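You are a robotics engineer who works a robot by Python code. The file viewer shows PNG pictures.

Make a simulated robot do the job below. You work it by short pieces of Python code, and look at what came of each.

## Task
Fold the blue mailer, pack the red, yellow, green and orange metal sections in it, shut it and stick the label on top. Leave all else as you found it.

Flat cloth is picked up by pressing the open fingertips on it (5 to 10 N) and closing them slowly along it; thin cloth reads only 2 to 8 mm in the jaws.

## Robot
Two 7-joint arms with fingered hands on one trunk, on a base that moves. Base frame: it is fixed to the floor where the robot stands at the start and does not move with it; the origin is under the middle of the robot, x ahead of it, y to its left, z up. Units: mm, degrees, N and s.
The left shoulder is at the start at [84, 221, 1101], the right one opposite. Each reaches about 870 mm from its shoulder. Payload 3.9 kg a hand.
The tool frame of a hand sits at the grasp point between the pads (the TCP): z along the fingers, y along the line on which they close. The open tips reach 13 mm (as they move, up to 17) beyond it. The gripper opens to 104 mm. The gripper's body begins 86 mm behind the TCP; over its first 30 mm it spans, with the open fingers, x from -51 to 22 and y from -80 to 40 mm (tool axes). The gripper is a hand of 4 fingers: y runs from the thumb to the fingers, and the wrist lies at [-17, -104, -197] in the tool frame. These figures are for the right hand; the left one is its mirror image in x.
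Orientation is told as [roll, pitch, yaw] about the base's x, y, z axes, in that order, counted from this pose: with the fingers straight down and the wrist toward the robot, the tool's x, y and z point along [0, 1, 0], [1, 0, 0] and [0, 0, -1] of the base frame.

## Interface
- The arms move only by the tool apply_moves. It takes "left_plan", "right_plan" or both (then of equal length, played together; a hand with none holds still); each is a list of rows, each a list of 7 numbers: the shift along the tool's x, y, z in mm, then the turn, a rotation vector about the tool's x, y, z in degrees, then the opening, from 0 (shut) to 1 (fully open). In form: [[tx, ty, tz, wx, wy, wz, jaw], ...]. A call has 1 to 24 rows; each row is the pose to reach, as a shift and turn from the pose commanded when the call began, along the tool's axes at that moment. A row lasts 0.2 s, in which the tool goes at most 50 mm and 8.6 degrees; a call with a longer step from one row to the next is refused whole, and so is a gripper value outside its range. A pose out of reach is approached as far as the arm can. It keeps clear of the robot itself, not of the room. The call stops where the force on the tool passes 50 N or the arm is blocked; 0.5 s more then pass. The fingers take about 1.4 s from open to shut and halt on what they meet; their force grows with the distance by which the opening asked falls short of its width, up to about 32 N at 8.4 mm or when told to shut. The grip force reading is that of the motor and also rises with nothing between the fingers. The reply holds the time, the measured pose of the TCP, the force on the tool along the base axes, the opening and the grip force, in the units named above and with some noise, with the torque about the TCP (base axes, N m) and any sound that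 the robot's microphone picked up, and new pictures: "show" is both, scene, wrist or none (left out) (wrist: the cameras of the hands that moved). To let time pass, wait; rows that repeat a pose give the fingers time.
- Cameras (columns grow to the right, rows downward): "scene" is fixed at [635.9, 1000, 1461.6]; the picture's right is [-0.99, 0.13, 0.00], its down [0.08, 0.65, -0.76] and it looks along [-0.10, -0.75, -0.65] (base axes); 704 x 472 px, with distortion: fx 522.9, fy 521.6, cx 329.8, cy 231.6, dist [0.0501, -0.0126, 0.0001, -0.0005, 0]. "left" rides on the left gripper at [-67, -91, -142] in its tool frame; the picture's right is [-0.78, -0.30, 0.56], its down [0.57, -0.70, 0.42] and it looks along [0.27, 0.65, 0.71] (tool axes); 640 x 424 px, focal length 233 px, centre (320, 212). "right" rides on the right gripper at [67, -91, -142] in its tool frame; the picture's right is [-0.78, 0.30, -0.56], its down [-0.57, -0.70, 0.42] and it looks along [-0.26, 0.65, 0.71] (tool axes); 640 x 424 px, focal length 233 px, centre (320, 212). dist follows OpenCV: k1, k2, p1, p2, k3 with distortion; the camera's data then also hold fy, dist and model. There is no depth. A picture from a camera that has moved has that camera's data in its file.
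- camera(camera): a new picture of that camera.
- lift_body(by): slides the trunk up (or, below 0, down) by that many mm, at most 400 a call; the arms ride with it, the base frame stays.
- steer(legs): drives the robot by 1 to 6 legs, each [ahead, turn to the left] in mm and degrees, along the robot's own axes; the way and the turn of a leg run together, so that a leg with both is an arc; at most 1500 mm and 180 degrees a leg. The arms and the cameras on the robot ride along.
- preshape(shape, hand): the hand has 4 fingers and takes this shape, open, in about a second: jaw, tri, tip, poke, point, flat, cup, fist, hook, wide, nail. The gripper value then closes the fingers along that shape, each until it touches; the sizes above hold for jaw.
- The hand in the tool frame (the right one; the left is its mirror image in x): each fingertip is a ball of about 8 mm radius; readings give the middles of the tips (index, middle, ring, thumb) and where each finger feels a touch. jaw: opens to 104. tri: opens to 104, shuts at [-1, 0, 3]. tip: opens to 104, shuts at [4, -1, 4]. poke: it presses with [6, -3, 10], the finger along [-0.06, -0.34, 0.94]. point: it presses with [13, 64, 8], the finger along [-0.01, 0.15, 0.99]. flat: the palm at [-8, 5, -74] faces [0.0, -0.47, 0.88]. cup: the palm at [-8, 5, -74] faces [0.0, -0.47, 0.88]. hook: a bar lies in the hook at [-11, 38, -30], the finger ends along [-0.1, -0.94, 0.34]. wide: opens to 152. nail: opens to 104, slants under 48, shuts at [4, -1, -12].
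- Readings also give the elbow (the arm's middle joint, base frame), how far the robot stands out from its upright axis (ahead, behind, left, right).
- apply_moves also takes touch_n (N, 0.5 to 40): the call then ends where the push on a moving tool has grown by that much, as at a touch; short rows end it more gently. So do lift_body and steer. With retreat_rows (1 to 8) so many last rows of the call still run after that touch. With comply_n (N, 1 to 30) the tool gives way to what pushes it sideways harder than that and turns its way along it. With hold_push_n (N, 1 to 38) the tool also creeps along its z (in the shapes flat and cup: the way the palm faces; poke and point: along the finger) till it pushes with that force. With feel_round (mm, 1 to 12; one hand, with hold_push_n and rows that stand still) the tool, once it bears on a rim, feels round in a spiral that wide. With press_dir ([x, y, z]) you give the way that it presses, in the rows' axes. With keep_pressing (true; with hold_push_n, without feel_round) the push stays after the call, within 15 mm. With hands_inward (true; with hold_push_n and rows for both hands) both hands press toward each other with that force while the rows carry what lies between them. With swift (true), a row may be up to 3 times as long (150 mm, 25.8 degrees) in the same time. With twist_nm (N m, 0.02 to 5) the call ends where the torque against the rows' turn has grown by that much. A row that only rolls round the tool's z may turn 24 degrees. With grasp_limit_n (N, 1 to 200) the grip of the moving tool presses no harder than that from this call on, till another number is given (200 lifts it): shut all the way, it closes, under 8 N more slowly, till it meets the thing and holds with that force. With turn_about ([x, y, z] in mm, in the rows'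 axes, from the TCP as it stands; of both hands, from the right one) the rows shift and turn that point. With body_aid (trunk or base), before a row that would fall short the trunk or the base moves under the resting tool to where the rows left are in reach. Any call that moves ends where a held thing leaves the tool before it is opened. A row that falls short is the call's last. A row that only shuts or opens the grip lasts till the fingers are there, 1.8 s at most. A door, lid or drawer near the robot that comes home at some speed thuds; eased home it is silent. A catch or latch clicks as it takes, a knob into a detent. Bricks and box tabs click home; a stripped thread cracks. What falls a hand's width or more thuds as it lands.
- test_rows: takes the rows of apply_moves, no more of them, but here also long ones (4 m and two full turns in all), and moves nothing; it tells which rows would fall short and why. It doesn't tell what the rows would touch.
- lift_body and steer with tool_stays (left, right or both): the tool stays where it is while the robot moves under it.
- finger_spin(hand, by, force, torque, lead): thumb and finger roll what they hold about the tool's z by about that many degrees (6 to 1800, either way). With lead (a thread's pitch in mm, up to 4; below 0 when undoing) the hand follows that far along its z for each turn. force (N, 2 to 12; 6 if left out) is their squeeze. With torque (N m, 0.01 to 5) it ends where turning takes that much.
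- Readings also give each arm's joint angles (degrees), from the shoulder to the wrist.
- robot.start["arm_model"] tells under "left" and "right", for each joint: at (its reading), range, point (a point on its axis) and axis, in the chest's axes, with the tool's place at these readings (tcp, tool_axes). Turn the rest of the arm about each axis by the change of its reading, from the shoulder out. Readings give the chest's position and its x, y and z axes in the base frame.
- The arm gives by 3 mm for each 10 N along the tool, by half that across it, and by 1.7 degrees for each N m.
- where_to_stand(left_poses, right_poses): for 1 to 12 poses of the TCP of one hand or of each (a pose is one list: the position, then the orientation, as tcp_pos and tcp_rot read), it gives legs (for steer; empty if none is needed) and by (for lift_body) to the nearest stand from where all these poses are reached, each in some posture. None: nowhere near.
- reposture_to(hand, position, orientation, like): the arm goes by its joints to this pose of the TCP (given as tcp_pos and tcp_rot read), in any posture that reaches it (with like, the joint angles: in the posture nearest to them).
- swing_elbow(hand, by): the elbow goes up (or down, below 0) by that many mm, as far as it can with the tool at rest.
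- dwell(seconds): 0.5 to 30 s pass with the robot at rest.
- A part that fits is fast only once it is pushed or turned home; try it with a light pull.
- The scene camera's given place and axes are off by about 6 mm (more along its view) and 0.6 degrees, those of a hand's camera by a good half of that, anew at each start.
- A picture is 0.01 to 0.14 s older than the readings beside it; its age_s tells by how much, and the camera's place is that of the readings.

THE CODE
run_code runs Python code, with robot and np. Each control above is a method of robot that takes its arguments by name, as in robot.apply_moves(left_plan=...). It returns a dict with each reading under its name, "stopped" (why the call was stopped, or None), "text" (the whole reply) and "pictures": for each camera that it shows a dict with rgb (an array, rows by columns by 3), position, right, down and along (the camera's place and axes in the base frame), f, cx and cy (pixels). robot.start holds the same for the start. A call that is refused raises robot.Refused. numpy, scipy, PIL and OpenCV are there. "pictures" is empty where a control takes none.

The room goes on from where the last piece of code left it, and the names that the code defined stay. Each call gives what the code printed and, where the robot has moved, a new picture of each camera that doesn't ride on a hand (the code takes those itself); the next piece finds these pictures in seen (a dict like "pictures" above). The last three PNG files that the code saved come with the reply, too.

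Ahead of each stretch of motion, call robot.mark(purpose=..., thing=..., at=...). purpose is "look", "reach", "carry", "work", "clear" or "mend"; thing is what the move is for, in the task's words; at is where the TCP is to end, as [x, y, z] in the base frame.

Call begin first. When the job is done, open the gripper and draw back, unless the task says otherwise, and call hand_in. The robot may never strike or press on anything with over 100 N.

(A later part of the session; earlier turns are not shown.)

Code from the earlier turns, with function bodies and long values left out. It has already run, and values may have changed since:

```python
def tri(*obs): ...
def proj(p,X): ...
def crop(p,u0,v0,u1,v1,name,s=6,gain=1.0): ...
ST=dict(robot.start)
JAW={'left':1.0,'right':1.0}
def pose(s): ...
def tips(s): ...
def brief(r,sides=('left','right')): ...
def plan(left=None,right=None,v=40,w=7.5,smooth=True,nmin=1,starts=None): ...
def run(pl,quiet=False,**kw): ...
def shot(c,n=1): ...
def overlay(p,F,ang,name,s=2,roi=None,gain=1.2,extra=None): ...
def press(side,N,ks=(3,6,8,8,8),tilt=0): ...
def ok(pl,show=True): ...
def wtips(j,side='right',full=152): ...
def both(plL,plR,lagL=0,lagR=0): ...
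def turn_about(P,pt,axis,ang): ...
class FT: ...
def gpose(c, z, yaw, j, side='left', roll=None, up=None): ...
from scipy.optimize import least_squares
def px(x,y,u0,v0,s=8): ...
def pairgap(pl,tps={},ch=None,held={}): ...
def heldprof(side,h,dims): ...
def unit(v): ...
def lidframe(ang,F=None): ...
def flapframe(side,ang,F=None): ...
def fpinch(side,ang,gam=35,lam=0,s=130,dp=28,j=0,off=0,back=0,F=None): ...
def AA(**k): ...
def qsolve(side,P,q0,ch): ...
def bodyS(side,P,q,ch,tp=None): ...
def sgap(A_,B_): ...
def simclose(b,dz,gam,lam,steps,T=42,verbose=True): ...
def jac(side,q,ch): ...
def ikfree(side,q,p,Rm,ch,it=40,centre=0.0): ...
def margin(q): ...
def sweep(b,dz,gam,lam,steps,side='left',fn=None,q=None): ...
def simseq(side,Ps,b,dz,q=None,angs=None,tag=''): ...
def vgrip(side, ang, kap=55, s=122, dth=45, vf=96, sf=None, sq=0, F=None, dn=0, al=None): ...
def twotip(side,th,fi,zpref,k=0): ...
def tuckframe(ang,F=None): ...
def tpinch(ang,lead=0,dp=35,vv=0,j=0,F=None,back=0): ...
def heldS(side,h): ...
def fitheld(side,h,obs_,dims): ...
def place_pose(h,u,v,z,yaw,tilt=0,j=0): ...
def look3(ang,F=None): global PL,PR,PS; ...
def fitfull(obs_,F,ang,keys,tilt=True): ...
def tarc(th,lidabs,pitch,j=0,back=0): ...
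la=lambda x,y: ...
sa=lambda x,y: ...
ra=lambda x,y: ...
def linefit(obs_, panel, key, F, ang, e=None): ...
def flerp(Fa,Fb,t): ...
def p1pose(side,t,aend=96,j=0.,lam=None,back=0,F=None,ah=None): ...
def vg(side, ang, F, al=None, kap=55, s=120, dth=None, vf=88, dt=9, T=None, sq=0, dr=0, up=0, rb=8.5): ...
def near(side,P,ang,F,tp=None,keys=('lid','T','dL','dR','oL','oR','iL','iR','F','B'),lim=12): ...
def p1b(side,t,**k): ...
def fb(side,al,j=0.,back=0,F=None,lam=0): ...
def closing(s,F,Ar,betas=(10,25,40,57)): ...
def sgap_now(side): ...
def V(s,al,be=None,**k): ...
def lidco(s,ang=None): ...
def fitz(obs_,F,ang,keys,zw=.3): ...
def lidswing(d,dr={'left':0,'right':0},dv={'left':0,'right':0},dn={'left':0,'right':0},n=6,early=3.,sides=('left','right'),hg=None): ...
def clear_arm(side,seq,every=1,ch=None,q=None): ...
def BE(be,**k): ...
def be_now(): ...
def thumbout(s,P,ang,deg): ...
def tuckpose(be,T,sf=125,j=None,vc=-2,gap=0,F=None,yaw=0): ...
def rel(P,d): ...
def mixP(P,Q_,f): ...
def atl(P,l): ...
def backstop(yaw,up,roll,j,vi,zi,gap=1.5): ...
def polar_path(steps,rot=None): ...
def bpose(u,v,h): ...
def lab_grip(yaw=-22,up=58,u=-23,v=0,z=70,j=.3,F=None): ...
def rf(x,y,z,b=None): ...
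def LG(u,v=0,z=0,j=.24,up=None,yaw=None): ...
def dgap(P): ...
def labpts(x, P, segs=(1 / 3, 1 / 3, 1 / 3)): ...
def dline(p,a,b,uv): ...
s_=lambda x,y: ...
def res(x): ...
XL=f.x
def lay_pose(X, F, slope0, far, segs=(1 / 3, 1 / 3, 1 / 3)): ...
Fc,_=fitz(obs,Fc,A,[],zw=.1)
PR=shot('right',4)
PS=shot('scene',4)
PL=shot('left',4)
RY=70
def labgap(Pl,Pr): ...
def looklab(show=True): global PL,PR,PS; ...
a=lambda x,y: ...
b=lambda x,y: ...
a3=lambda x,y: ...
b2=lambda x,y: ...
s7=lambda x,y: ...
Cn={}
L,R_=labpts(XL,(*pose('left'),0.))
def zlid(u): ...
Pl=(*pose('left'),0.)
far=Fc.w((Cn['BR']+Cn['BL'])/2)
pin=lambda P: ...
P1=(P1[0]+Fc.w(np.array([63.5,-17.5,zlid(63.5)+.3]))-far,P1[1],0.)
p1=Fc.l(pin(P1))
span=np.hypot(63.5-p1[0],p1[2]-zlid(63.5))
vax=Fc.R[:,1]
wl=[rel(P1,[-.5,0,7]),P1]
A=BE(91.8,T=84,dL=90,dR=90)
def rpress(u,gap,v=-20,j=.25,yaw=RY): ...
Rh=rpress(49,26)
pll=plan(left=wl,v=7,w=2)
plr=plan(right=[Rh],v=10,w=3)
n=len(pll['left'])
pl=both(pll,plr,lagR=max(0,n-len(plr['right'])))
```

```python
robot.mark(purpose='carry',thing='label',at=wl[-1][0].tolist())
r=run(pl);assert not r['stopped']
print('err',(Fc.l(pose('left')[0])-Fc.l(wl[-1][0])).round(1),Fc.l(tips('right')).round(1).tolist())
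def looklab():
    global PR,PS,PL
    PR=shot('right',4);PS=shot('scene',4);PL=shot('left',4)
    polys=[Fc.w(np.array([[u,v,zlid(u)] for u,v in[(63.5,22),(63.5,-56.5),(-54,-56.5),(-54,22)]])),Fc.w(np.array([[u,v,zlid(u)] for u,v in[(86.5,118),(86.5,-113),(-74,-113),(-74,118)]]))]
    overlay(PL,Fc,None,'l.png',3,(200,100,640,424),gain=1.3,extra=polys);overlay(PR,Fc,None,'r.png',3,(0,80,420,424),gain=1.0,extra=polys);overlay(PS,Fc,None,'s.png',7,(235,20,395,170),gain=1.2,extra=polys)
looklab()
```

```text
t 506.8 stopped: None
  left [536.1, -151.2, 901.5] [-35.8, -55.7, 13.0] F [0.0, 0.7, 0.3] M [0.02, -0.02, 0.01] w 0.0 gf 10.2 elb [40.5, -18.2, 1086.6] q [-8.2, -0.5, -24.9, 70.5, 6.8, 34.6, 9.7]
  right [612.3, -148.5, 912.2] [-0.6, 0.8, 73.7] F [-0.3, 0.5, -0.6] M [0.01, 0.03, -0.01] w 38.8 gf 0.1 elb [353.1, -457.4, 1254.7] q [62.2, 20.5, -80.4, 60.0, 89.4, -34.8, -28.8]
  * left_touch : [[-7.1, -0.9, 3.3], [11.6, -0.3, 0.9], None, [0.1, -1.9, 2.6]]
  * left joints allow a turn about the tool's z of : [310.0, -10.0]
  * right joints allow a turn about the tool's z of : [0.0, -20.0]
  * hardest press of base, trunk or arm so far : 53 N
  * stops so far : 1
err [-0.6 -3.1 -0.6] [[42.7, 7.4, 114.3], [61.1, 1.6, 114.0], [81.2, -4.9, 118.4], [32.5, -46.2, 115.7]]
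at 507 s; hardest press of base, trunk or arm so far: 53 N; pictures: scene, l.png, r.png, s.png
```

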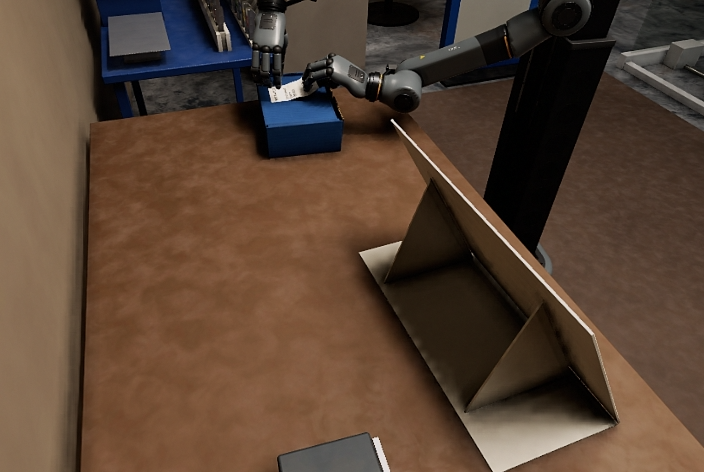

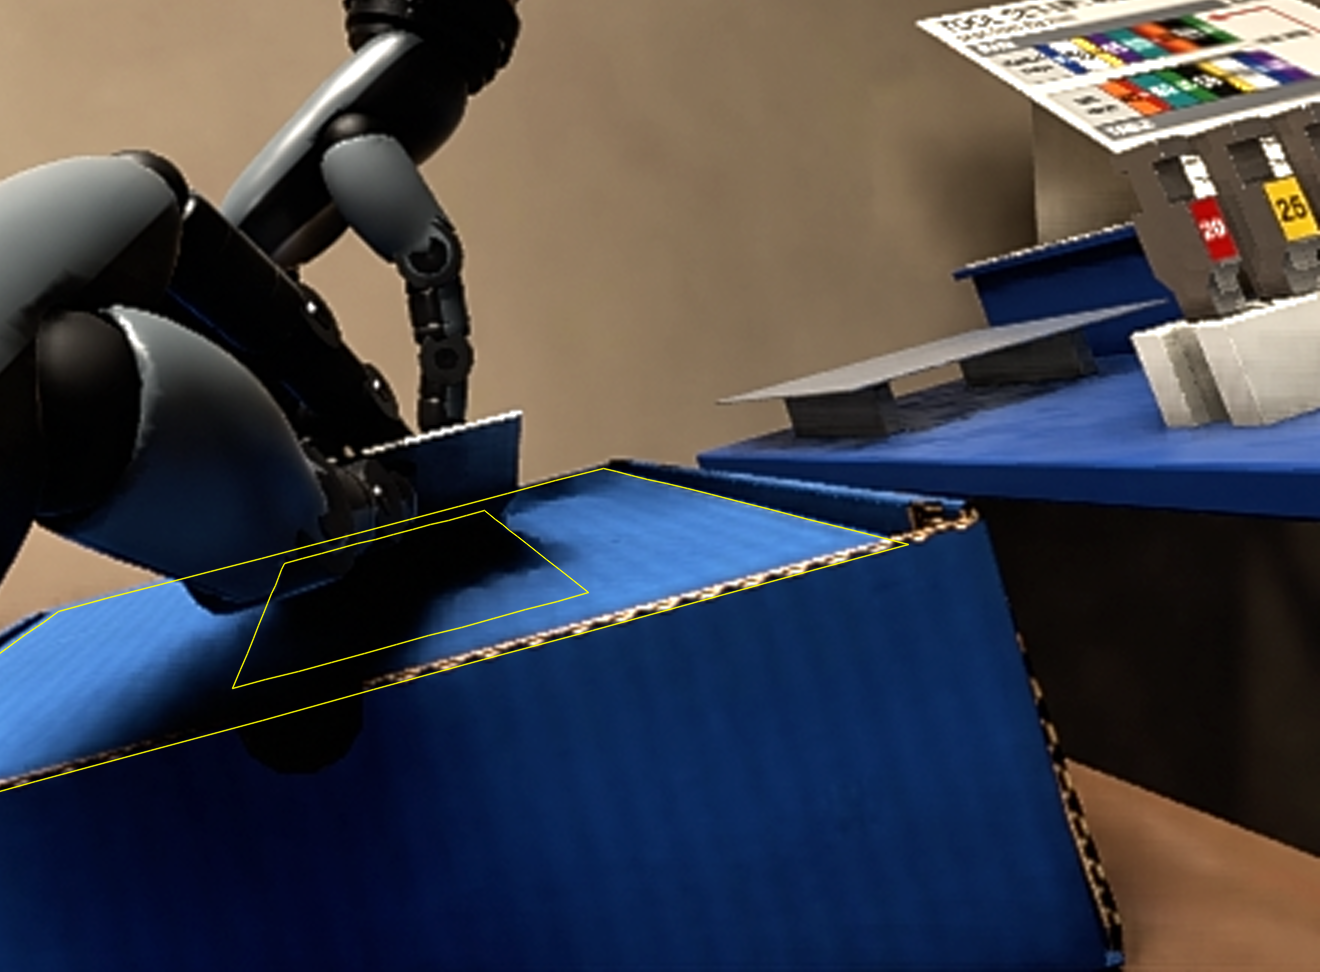

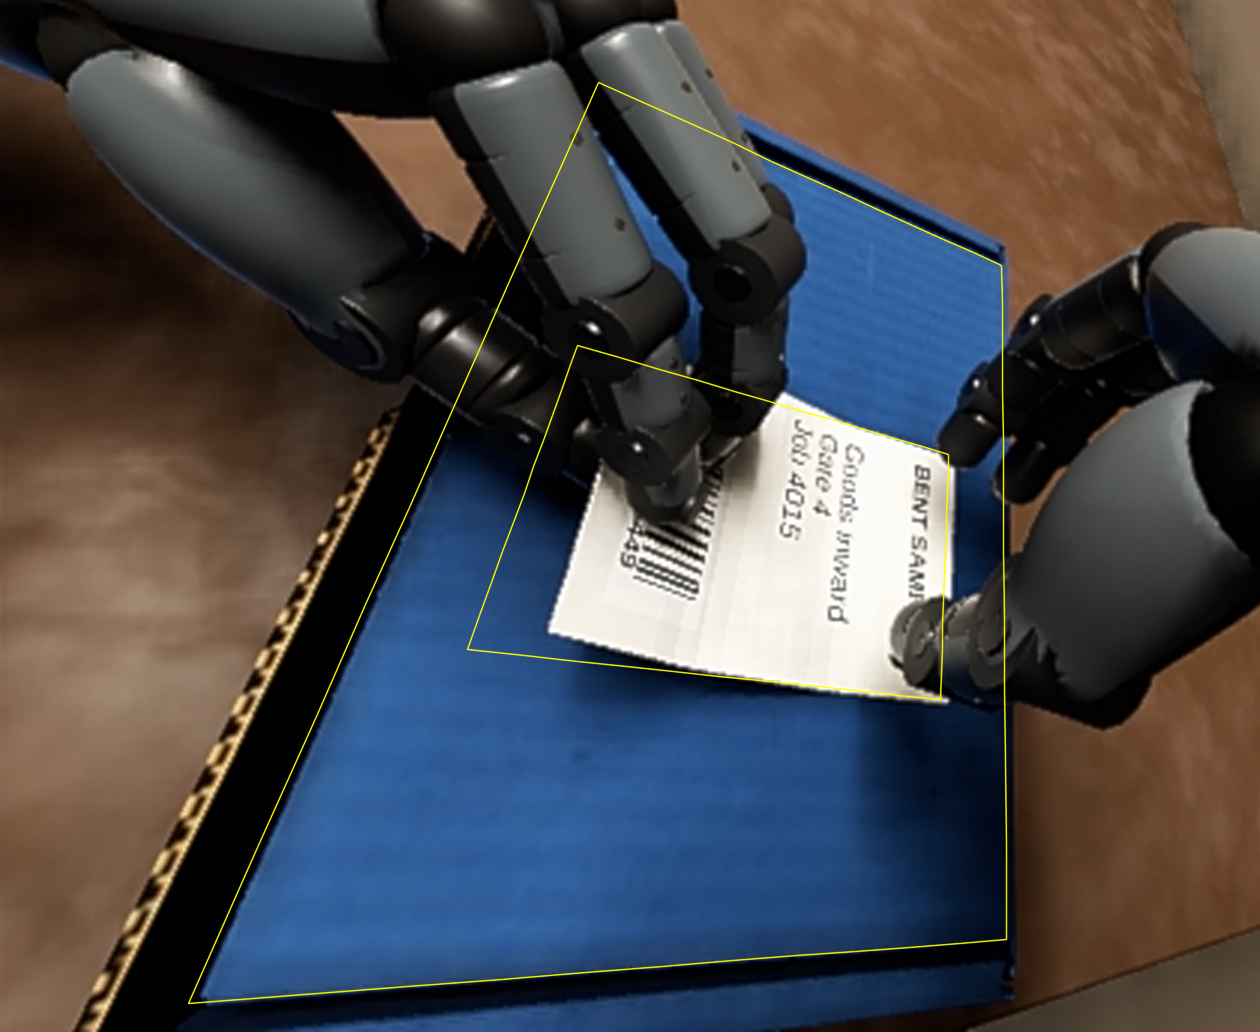

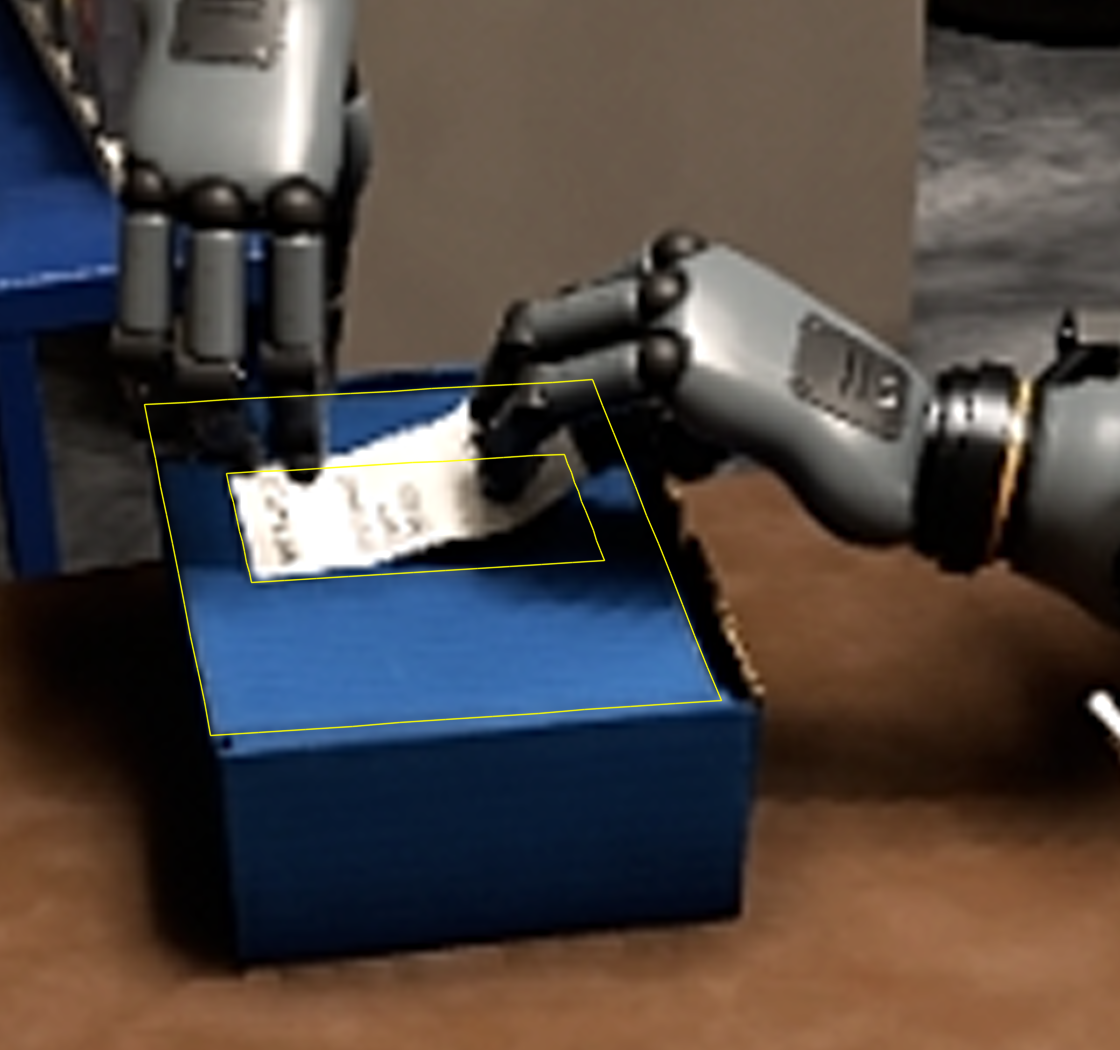

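```python
Pr=(*pose('right'),JAW['right']);gap=(Fc.l(tips('right'))[:2,2]-8.5-zlid(45)).min();print(gap)
wr=[rel(Pr,[-5,2,-(gap-7)]),rel(Pr,[-5,2,-(gap+4)])]
pl1=plan(right=wr[:1],v=10,nmin=3);pl2=plan(right=wr[1:],v=2.5,starts={'right':wr[0]})
pl={'right':pl1['right']+pl2['right'][1:]};assert ok(pl)
robot.mark(purpose='work',thing='label',at=wr[-1][0].tolist())
r=run(pl,quiet=True,touch_n=8);brief(r)
p,Rm=pose('right');print(Fc.l(tips('right')).round(1).tolist(),[None if t is None else Fc.l(p+Rm@t).round(1).tolist() for t in r.get('right_touch') or []])
looklab()
```

```text
26.49569743125592
t 509.9 stopped: stopped in row 9 (right hand): the force on the tool changed by as much as was asked; the commanded pose now lies on the row's line, as far along as the tool got
  left [538.1, -149.7, 905.1] [-35.8, -55.7, 12.9] F [0.3, -0.4, 0.0] M [0.01, 0.0, -0.01] w 0.0 gf 10.3 elb [43.0, -14.4, 1083.0] q [-8.4, -0.5, -24.8, 71.2, 6.7, 34.0, 9.7]
  right [608.9, -146.8, 888.2] [-0.7, 0.9, 73.7] F [-0.8, 0.6, -0.8] M [0.0, 0.0, -0.04] w 37.0 gf 0.0 elb [347.9, -444.6, 1244.8] q [60.1, 17.3, -79.6, 55.2, 89.6, -33.9, -32.4]
  * left_touch : [[-6.9, -0.9, 3.1], [12.4, -0.2, 2.3], None, [-0.1, -1.4, 2.1]]
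  * right joints allow a turn about the tool's z of : [0.0, -20.0]
  * hardest press of base, trunk or arm so far : 53 N
  * stops so far : 1
  * stopped in row 9 (right hand) : the force on the tool changed by as much as was asked; the commanded pose now lies on the row's line, as far along as the tool got
[[40.2, 11.3, 88.9], [57.8, 3.5, 90.0], [77.9, -3.0, 94.4], [29.3, -44.3, 91.7]] []
at 510 s; hardest press of base, trunk or arm so far: 53 N; pictures: scene, l.png, r.png, s.png
```

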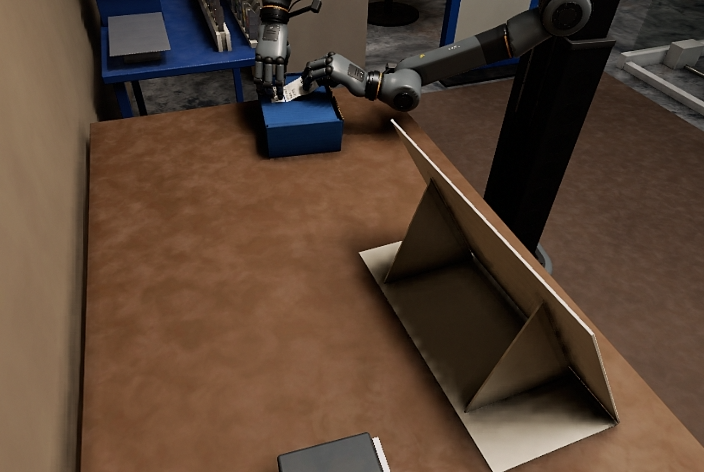

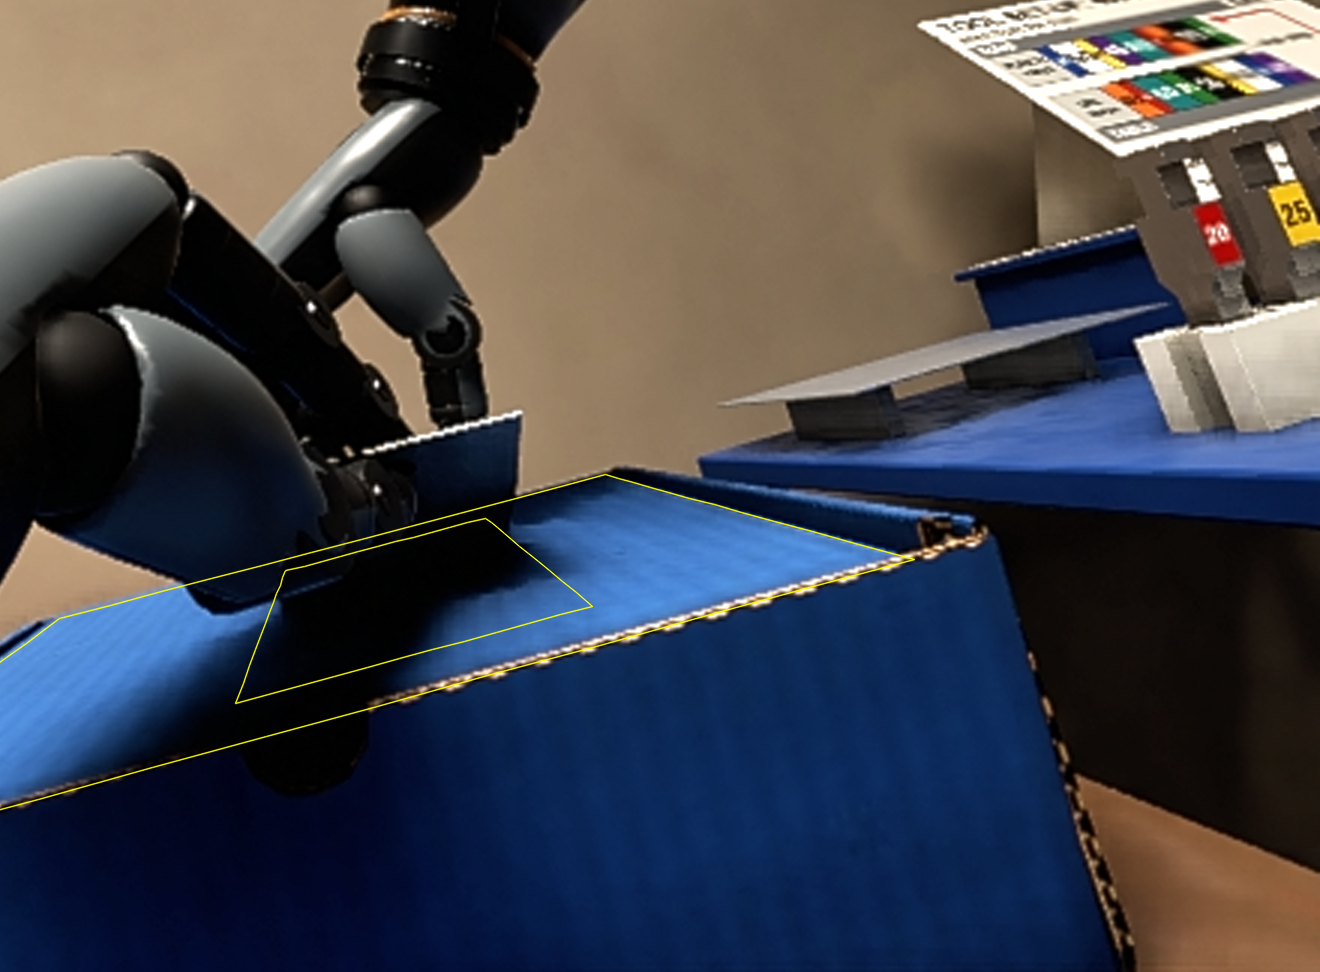

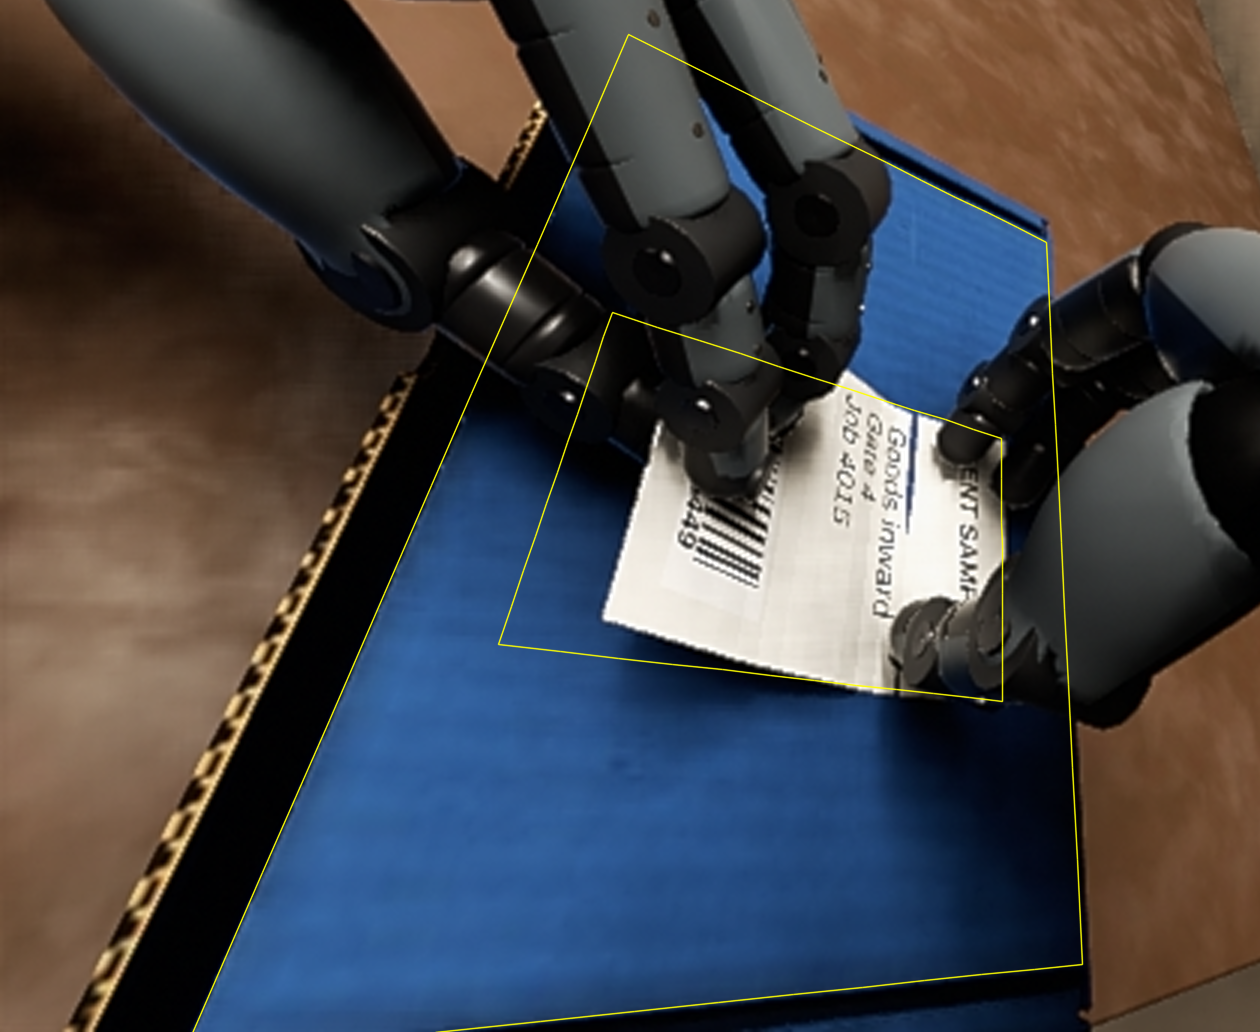

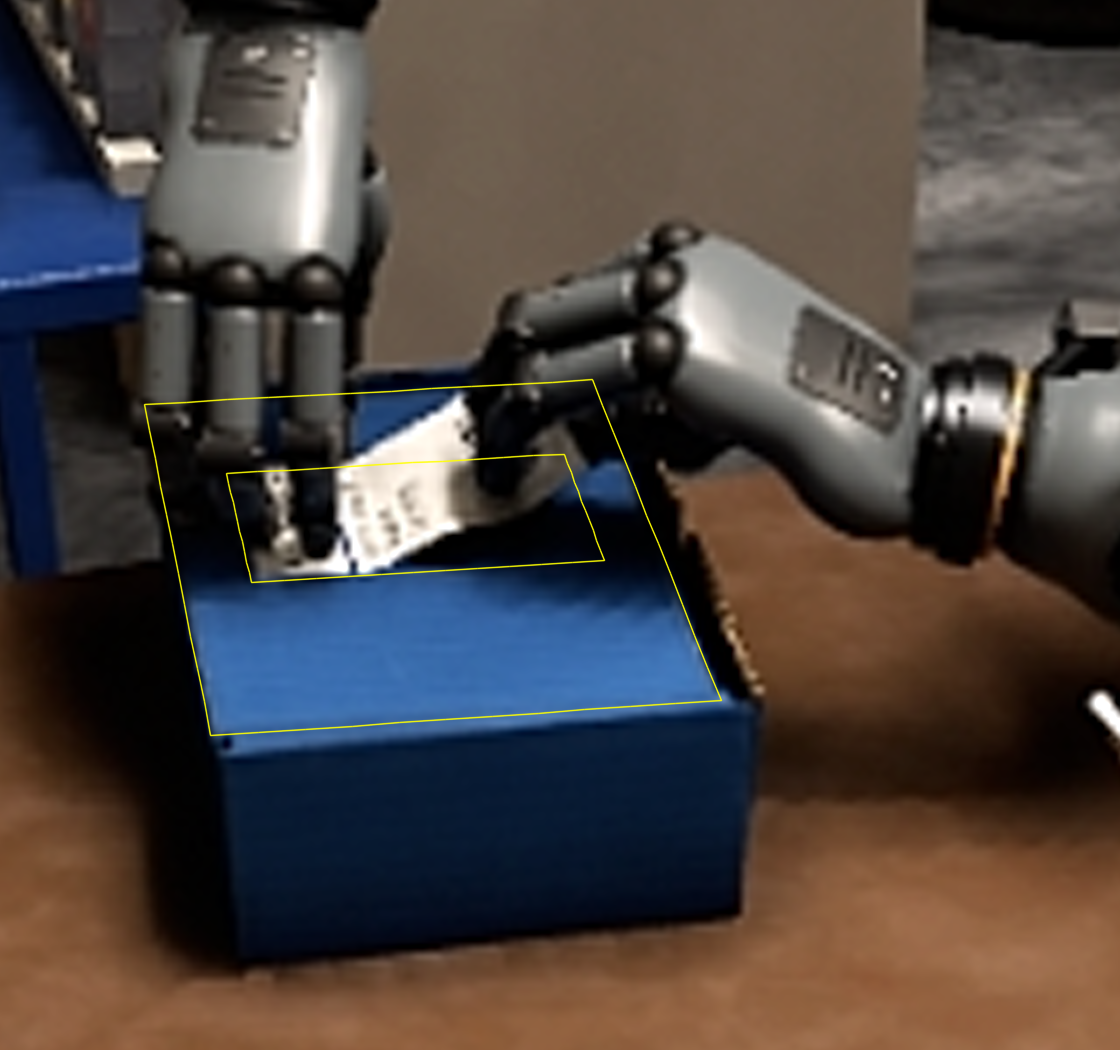

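```python
robot.mark(purpose='work',thing='label',at=(pose('right')[0]-[0,0,3]).tolist())
r=press('right',8,ks=(2,3,3,3))
p,Rm=pose('right');print([None if t is None else Fc.l(p+Rm@t).round(1).tolist() for t in r.get('right_touch') or []])
Pl=(*pose('left'),0.);JL=.11
wl=[(Pl[0]+Fc.R@[-16,3,1],Pl[1],JL),(Pl[0]+Fc.R@[-45,14,10],Pl[1],JL)]
pl=plan(left=wl,v=12,starts={'left':(Pl[0],Pl[1],JL)});assert ok(pl)
print([near('left',P,A,Fc,lim=20)[:1] for P in pl['left']],clear_arm('left',pl['left'],2)[0])
robot.mark(purpose='clear',thing='label',at=wl[-1][0].tolist())
pl['left']=[Pl]+pl['left']
r=run(pl,quiet=True);brief(r)
looklab()
```

```text
t 511.0 stopped: None
  right [607.8, -147.3, 886.1] [-0.6, 0.7, 73.4] F [0.1, -1.8, 8.2] M [0.14, -0.04, 0.03] w 38.9 gf 0.0 elb [345.4, -444.2, 1244.2] q [59.7, 16.9, -79.3, 54.6, 89.7, -33.8, -32.7]
  * left_mean force : [1.51, 0.81, -0.98]
  * left_touch : [[-6.4, -0.9, 2.5], [11.5, 0.3, 1.2], None, [0.2, -0.8, 2.3]]
  * right_mean force : [-0.38, -0.7, 8.85]
  * right_still pressing with : 8
  * right_touch : [[11.9, 27.5, 11.3], [-14.8, 23.8, 11.1], None, None]
  * right joints allow a turn about the tool's z of : [0.0, -10.0]
  * hardest press of base, trunk or arm so far : 53 N
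  * stops so far : 1
[[36.3, 11.2, 80.6], [60.1, -1.5, 81.1], None, None]
[[(13, 'thumb', 'lid')], [(13, 'thumb', 'lid')], [(14, 'thumb', 'lid')], [(16, 'thumb', 'F')], [(17, 'thumb', 'F')], [], []] [(0, 302, 55, 23, 0), (2, 301, 56, 23, 0), (4, 299, 60, 24, 0), (6, 296, 65, 25, 0)]
t 514.5 stopped: None
  left [491.0, -136.6, 914.2] [-35.9, -55.8, 13.0] F [0.2, 0.2, -0.6] M [0.0, -0.01, 0.0] w 14.3 gf 0.1 elb [-8.3, -7.5, 1090.4] q [-17.3, 2.3, -26.3, 80.5, 4.4, 33.7, 10.8]
  right [607.6, -146.5, 884.8] [-0.8, 0.7, 73.6] F [-3.5, 0.1, 7.0] M [0.19, -0.11, 0.08] w 38.8 gf 0.0 elb [344.3, -441.8, 1240.5] q [59.7, 16.8, -79.3, 54.5, 89.6, -33.8, -32.9]
  * left_touch : [None, None, None, [-2.2, -9.3, 4.2]]
  * right_still pressing with : 8
  * right_touch : [[13.7, 26.8, 13.8], [-15.3, 25.0, 12.0], None, None]
  * left joints allow a turn about the tool's z of : [310.0, -10.0]
  * hardest press of base, trunk or arm so far : 53 N
  * stops so far : 1
at 514 s; hardest press of base, trunk or arm so far: 53 N; pictures: scene, l.png, r.png, s.png
```

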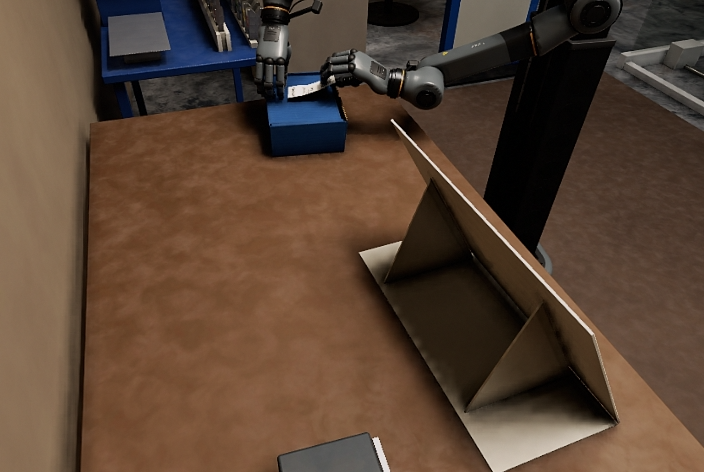

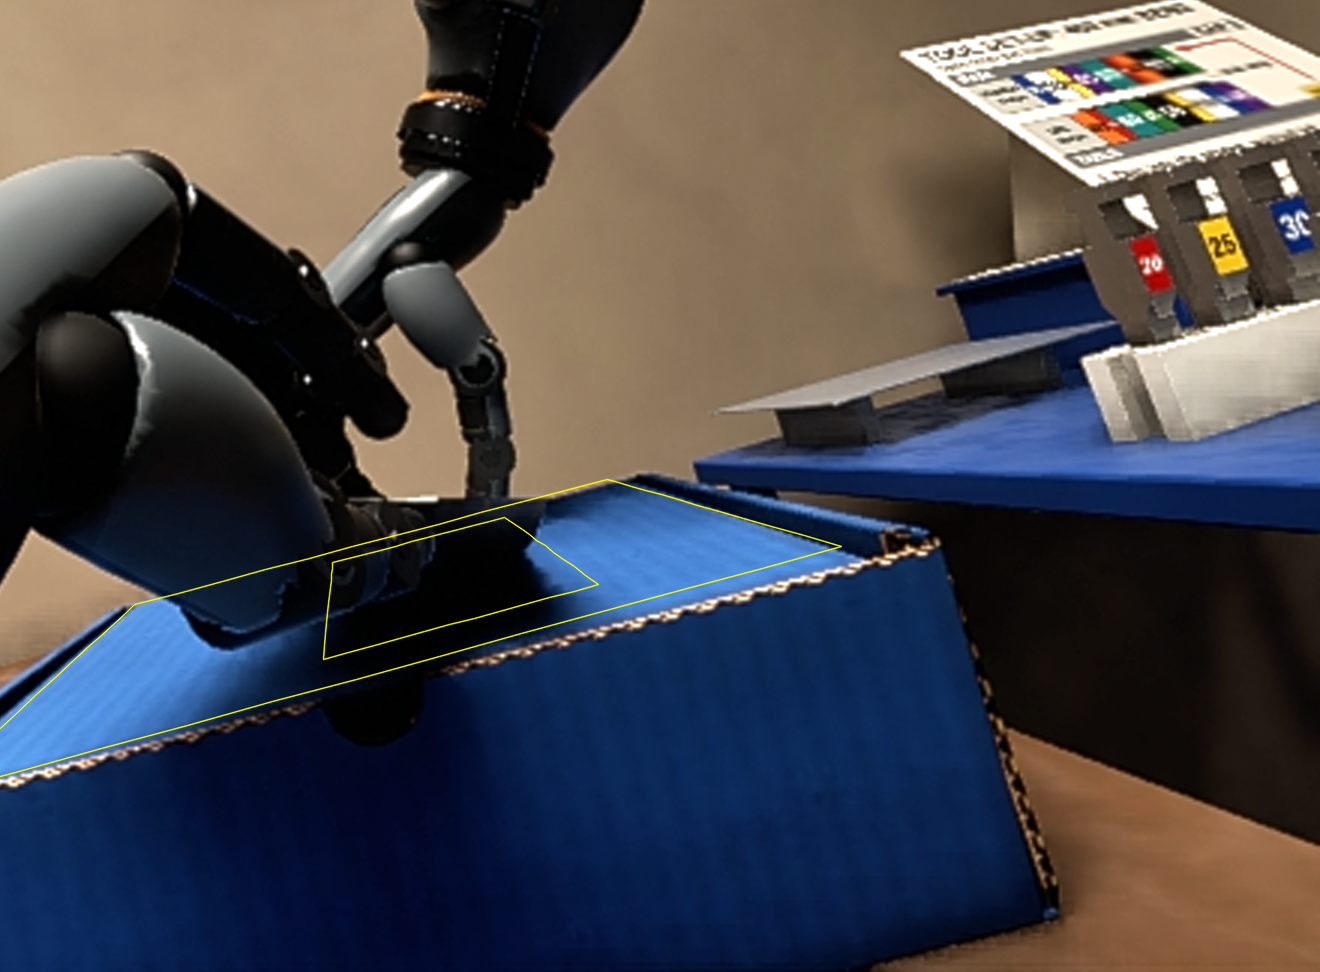

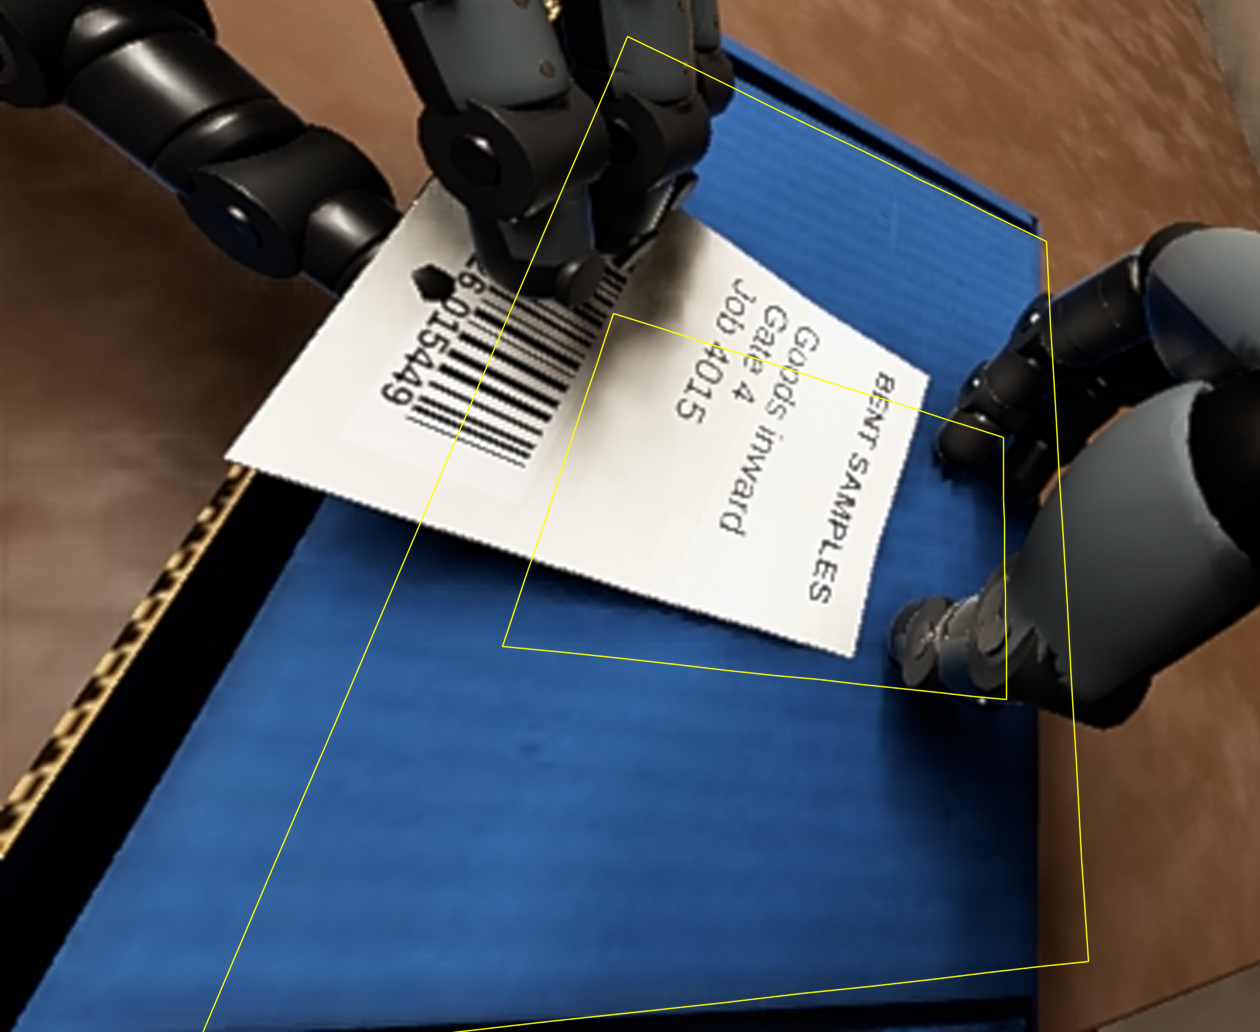

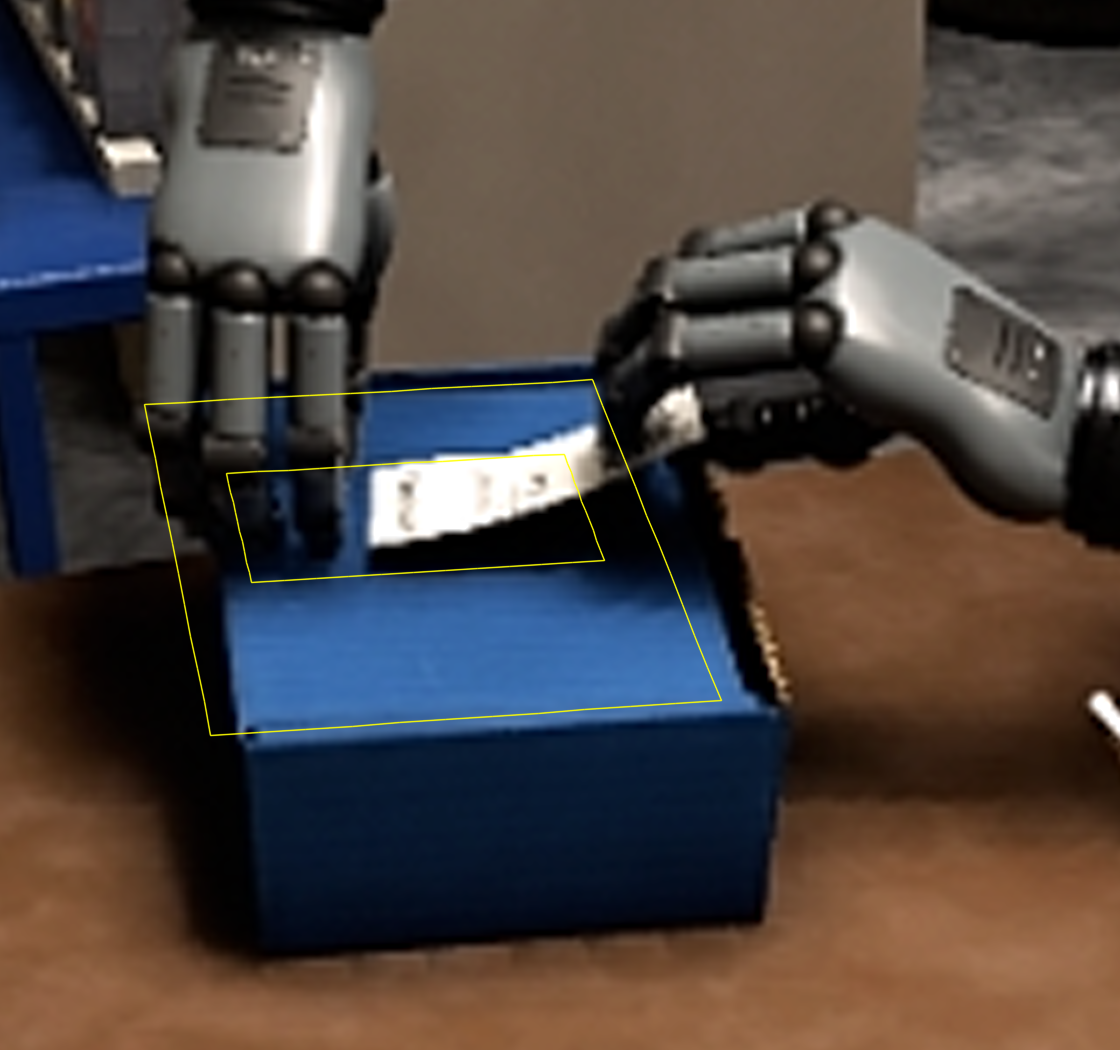

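```python
print(r['left_fingertips'],r['right_fingertips'])
crop(PR,60,130,330,320,'r.png',5,1.0);crop(PL,260,220,420,330,'l.png',8,2.5);crop(PS,260,55,360,125,'s.png',12,1.2)
```

```text
[[-7.9, 15.7, 4.3], [11.1, 16.4, 4.2], [31.1, 16.4, 0.6], [1.2, -16.2, 3.5]] [[9.1, 27.5, 3.9], [-11.0, 27.7, 3.4], [-31.4, 27.5, 0.0], [0.2, -27.9, 3.2]]
at 514 s; hardest press of base, trunk or arm so far: 53 N; pictures: r.png, l.png, s.png
```

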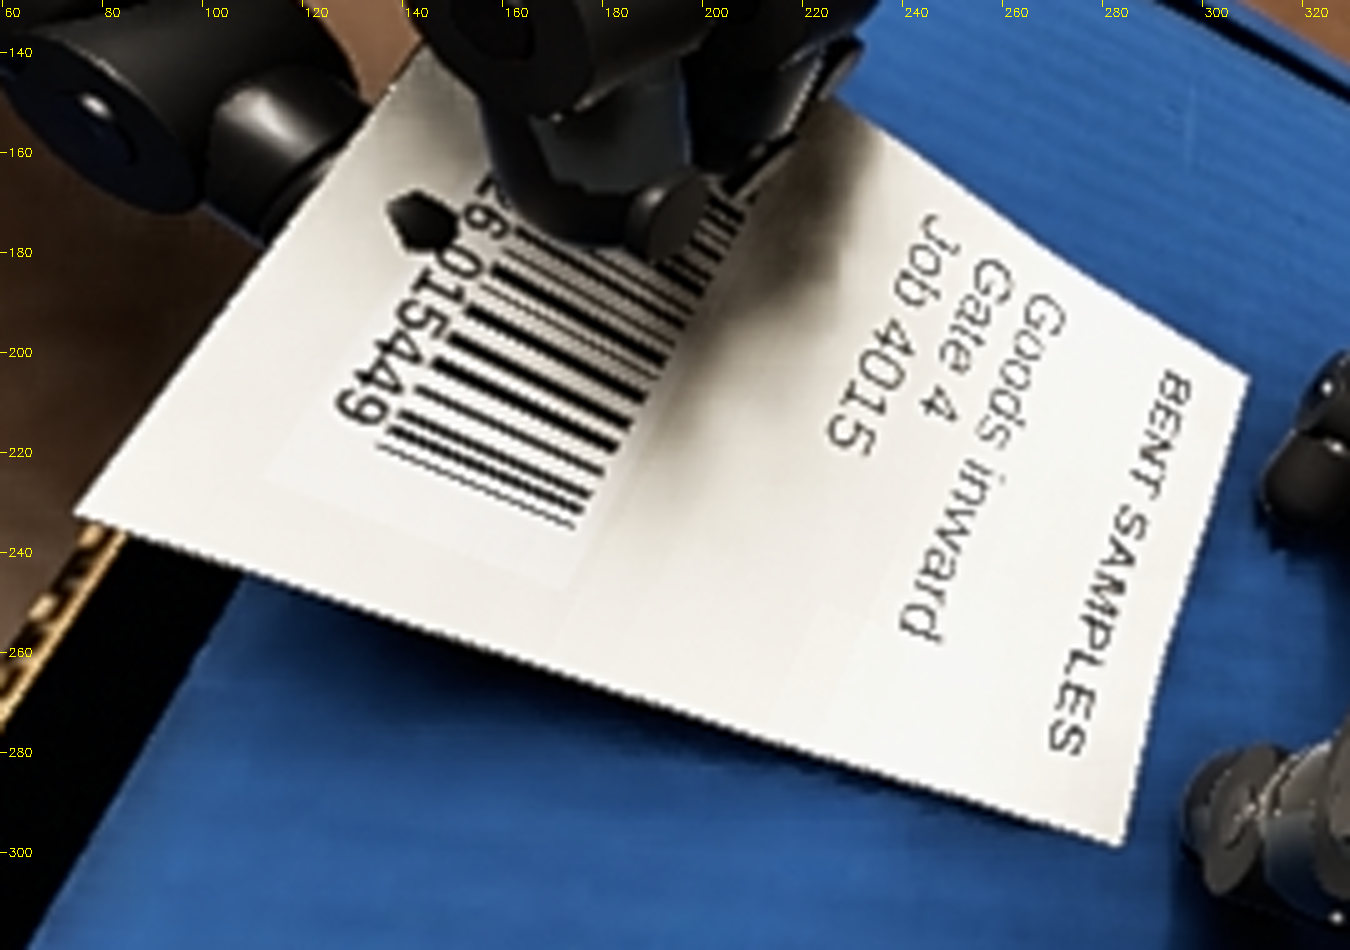

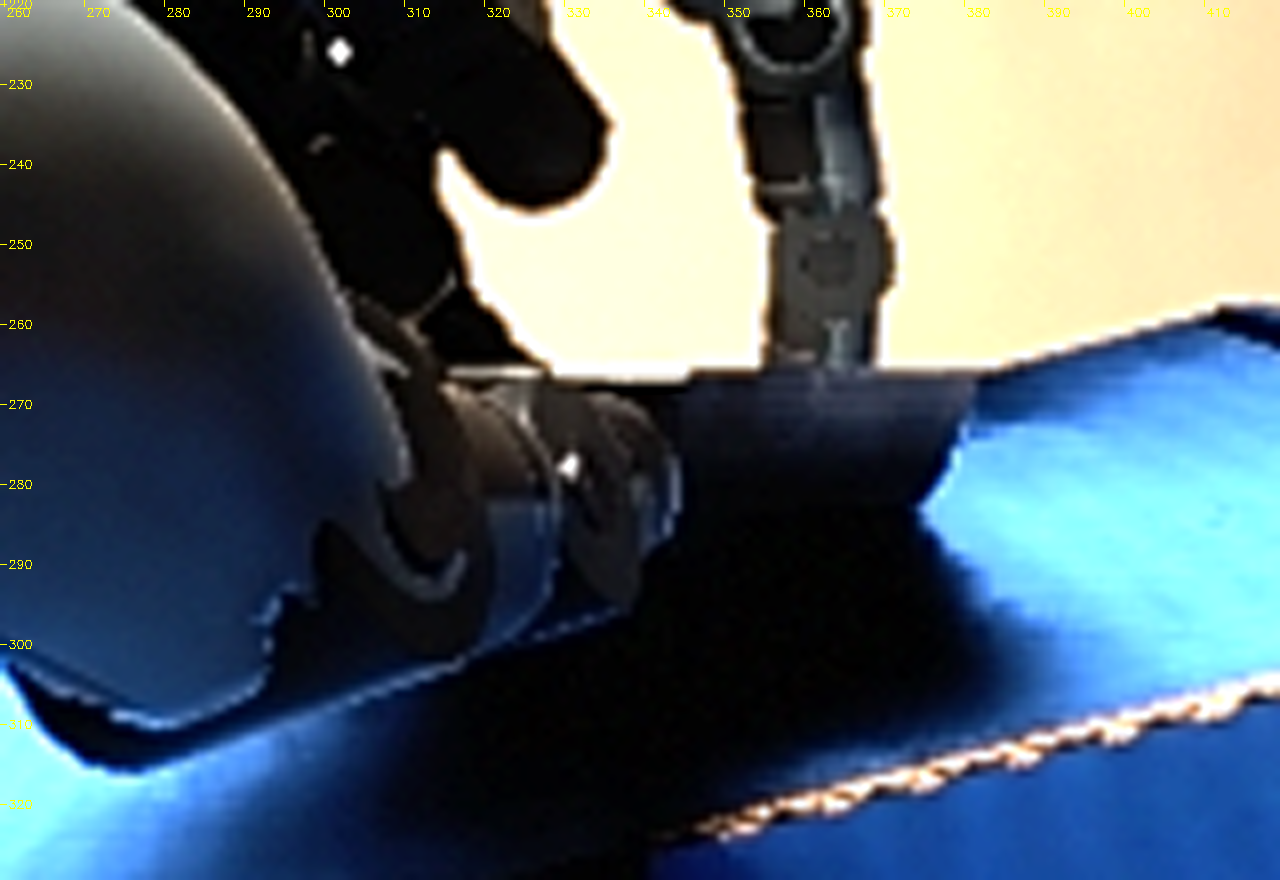

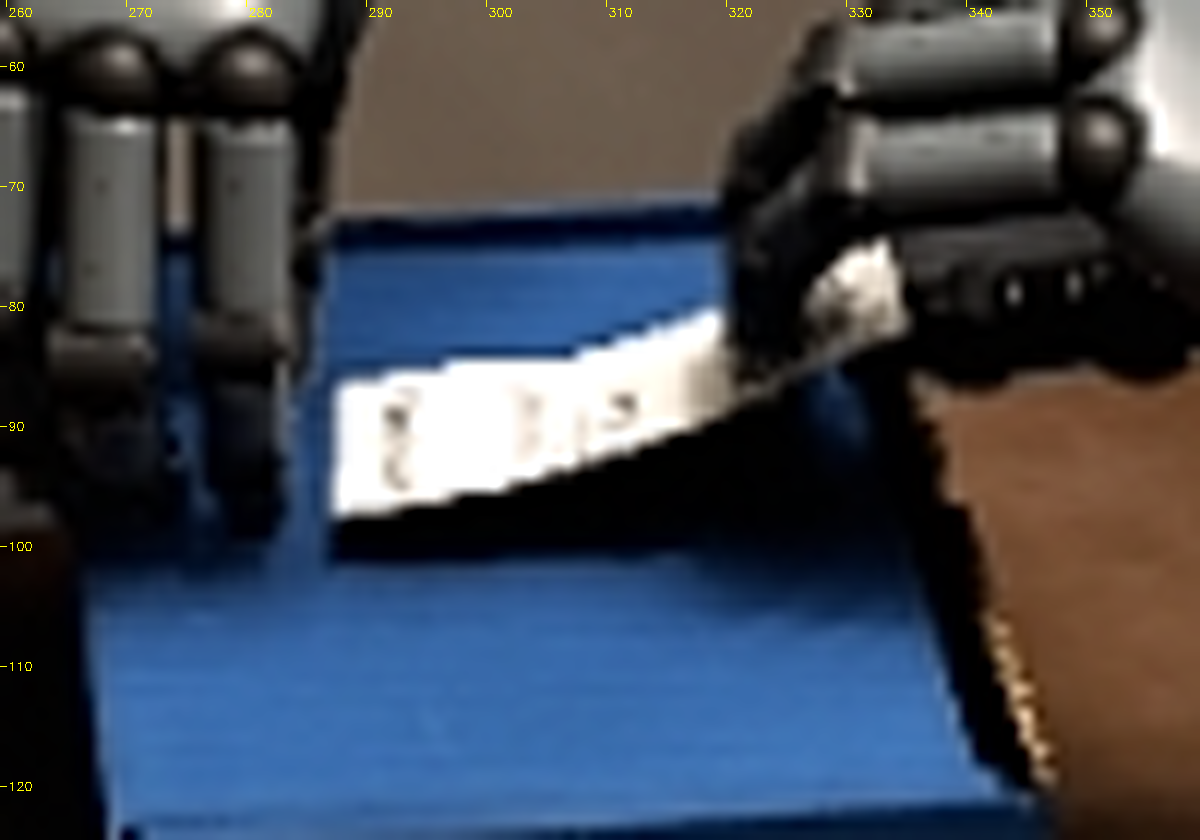

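```python
b=lambda x,y:np.array(px(x,y,60,130,5));a=lambda x,y:np.array(px(x,y,260,220,8));s_=lambda x,y:np.array(px(x,y,260,55,12))
Pl=(*pose('left'),JAW['left'])
def res(x):
    L,R_=labpts(x,Pl);o=[]
    for p,X,uv,w in[(PR,R_[0],b(75,514),1),(PR,R_[3],b(1123,846),1),(PR,L[3],b(1249,378),1),(PL,R_[0],a(982,372),1),(PS,R_[3],s_(335,385),1),(PS,L[3],s_(333,520),1),(PS,L[0],s_(908,328),.7)]: o+=list(w*(proj(p,X)[0]-uv))
    o+=[dline(PR,R_[0],L[0],b(395,90)),dline(PR,L[1],L[2],b(900,150)),dline(PR,R_[0],R_[1],b(450,628)),dline(PR,R_[1],R_[2],b(750,735)),dline(PL,R_[0],L[0],a(450,372)),dline(PS,L[1],L[2],s_(620,455))]
    return np.array(o)
f=least_squares(res,XL[:8],loss='soft_l1');X2=f.x;print(XL[:8].round(1),X2.round(1),f.fun.round(1))
L,R_=labpts(X2,Pl);print('L',Fc.l(L).round(1).tolist());print('R',Fc.l(R_).round(1).tolist())
u=unit(L[1]-L[0]);v=unit(L[0]-R_[0]);M=np.c_[u,v,np.cross(u,v)];print('thumb in label',((tips('left')[3]-(L[0]+R_[0])/2)@M).round(1),'fingers',((tips('left')[:3]-(L[0]+R_[0])/2)@M).round(1).tolist())
print('label axes in box',(Fc.R.T@M).round(2))
overlay(PR,Fc,None,'r.png',2,None,gain=1.3);overlay(PL,Fc,None,'l.png',2,None,gain=1.5)
```

```text
[ -7.    0.4 -11.2   3.1  26.    5.9  11.3   3.8] [ -5.  -10.4  -5.6  -7.3  25.2  20.3  -2.4 -16.6] [ 0.9 -0.8 -1.5  0.1  0.2 -0.4  1.8 -1.9 -0.9  0.3 -1.3 -1.  -0.2  0.2  0.4  0.1 -1.1  0.4  2.1 -0.2]
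L [[-84.4, 35.4, 123.0], [-48.2, 33.1, 108.2], [-11.4, 30.5, 95.0], [27.4, 25.5, 92.6]]
R [[-94.9, -41.1, 109.2], [-58.7, -43.4, 94.4], [-22.0, -46.1, 81.1], [16.8, -51.0, 78.7]]
thumb in label [ 9.4 -0.6 -8.1] fingers [[12.8, 1.2, 24.9], [20.3, 17.5, 18.7], [25.0, 36.0, 11.6]]
label axes in box [[ 0.9  0.1  0.4]
 [-0.1  1.  -0.2]
 [-0.4  0.2  0.9]]
at 514 s; hardest press of base, trunk or arm so far: 53 N; pictures: r.png, l.png
```

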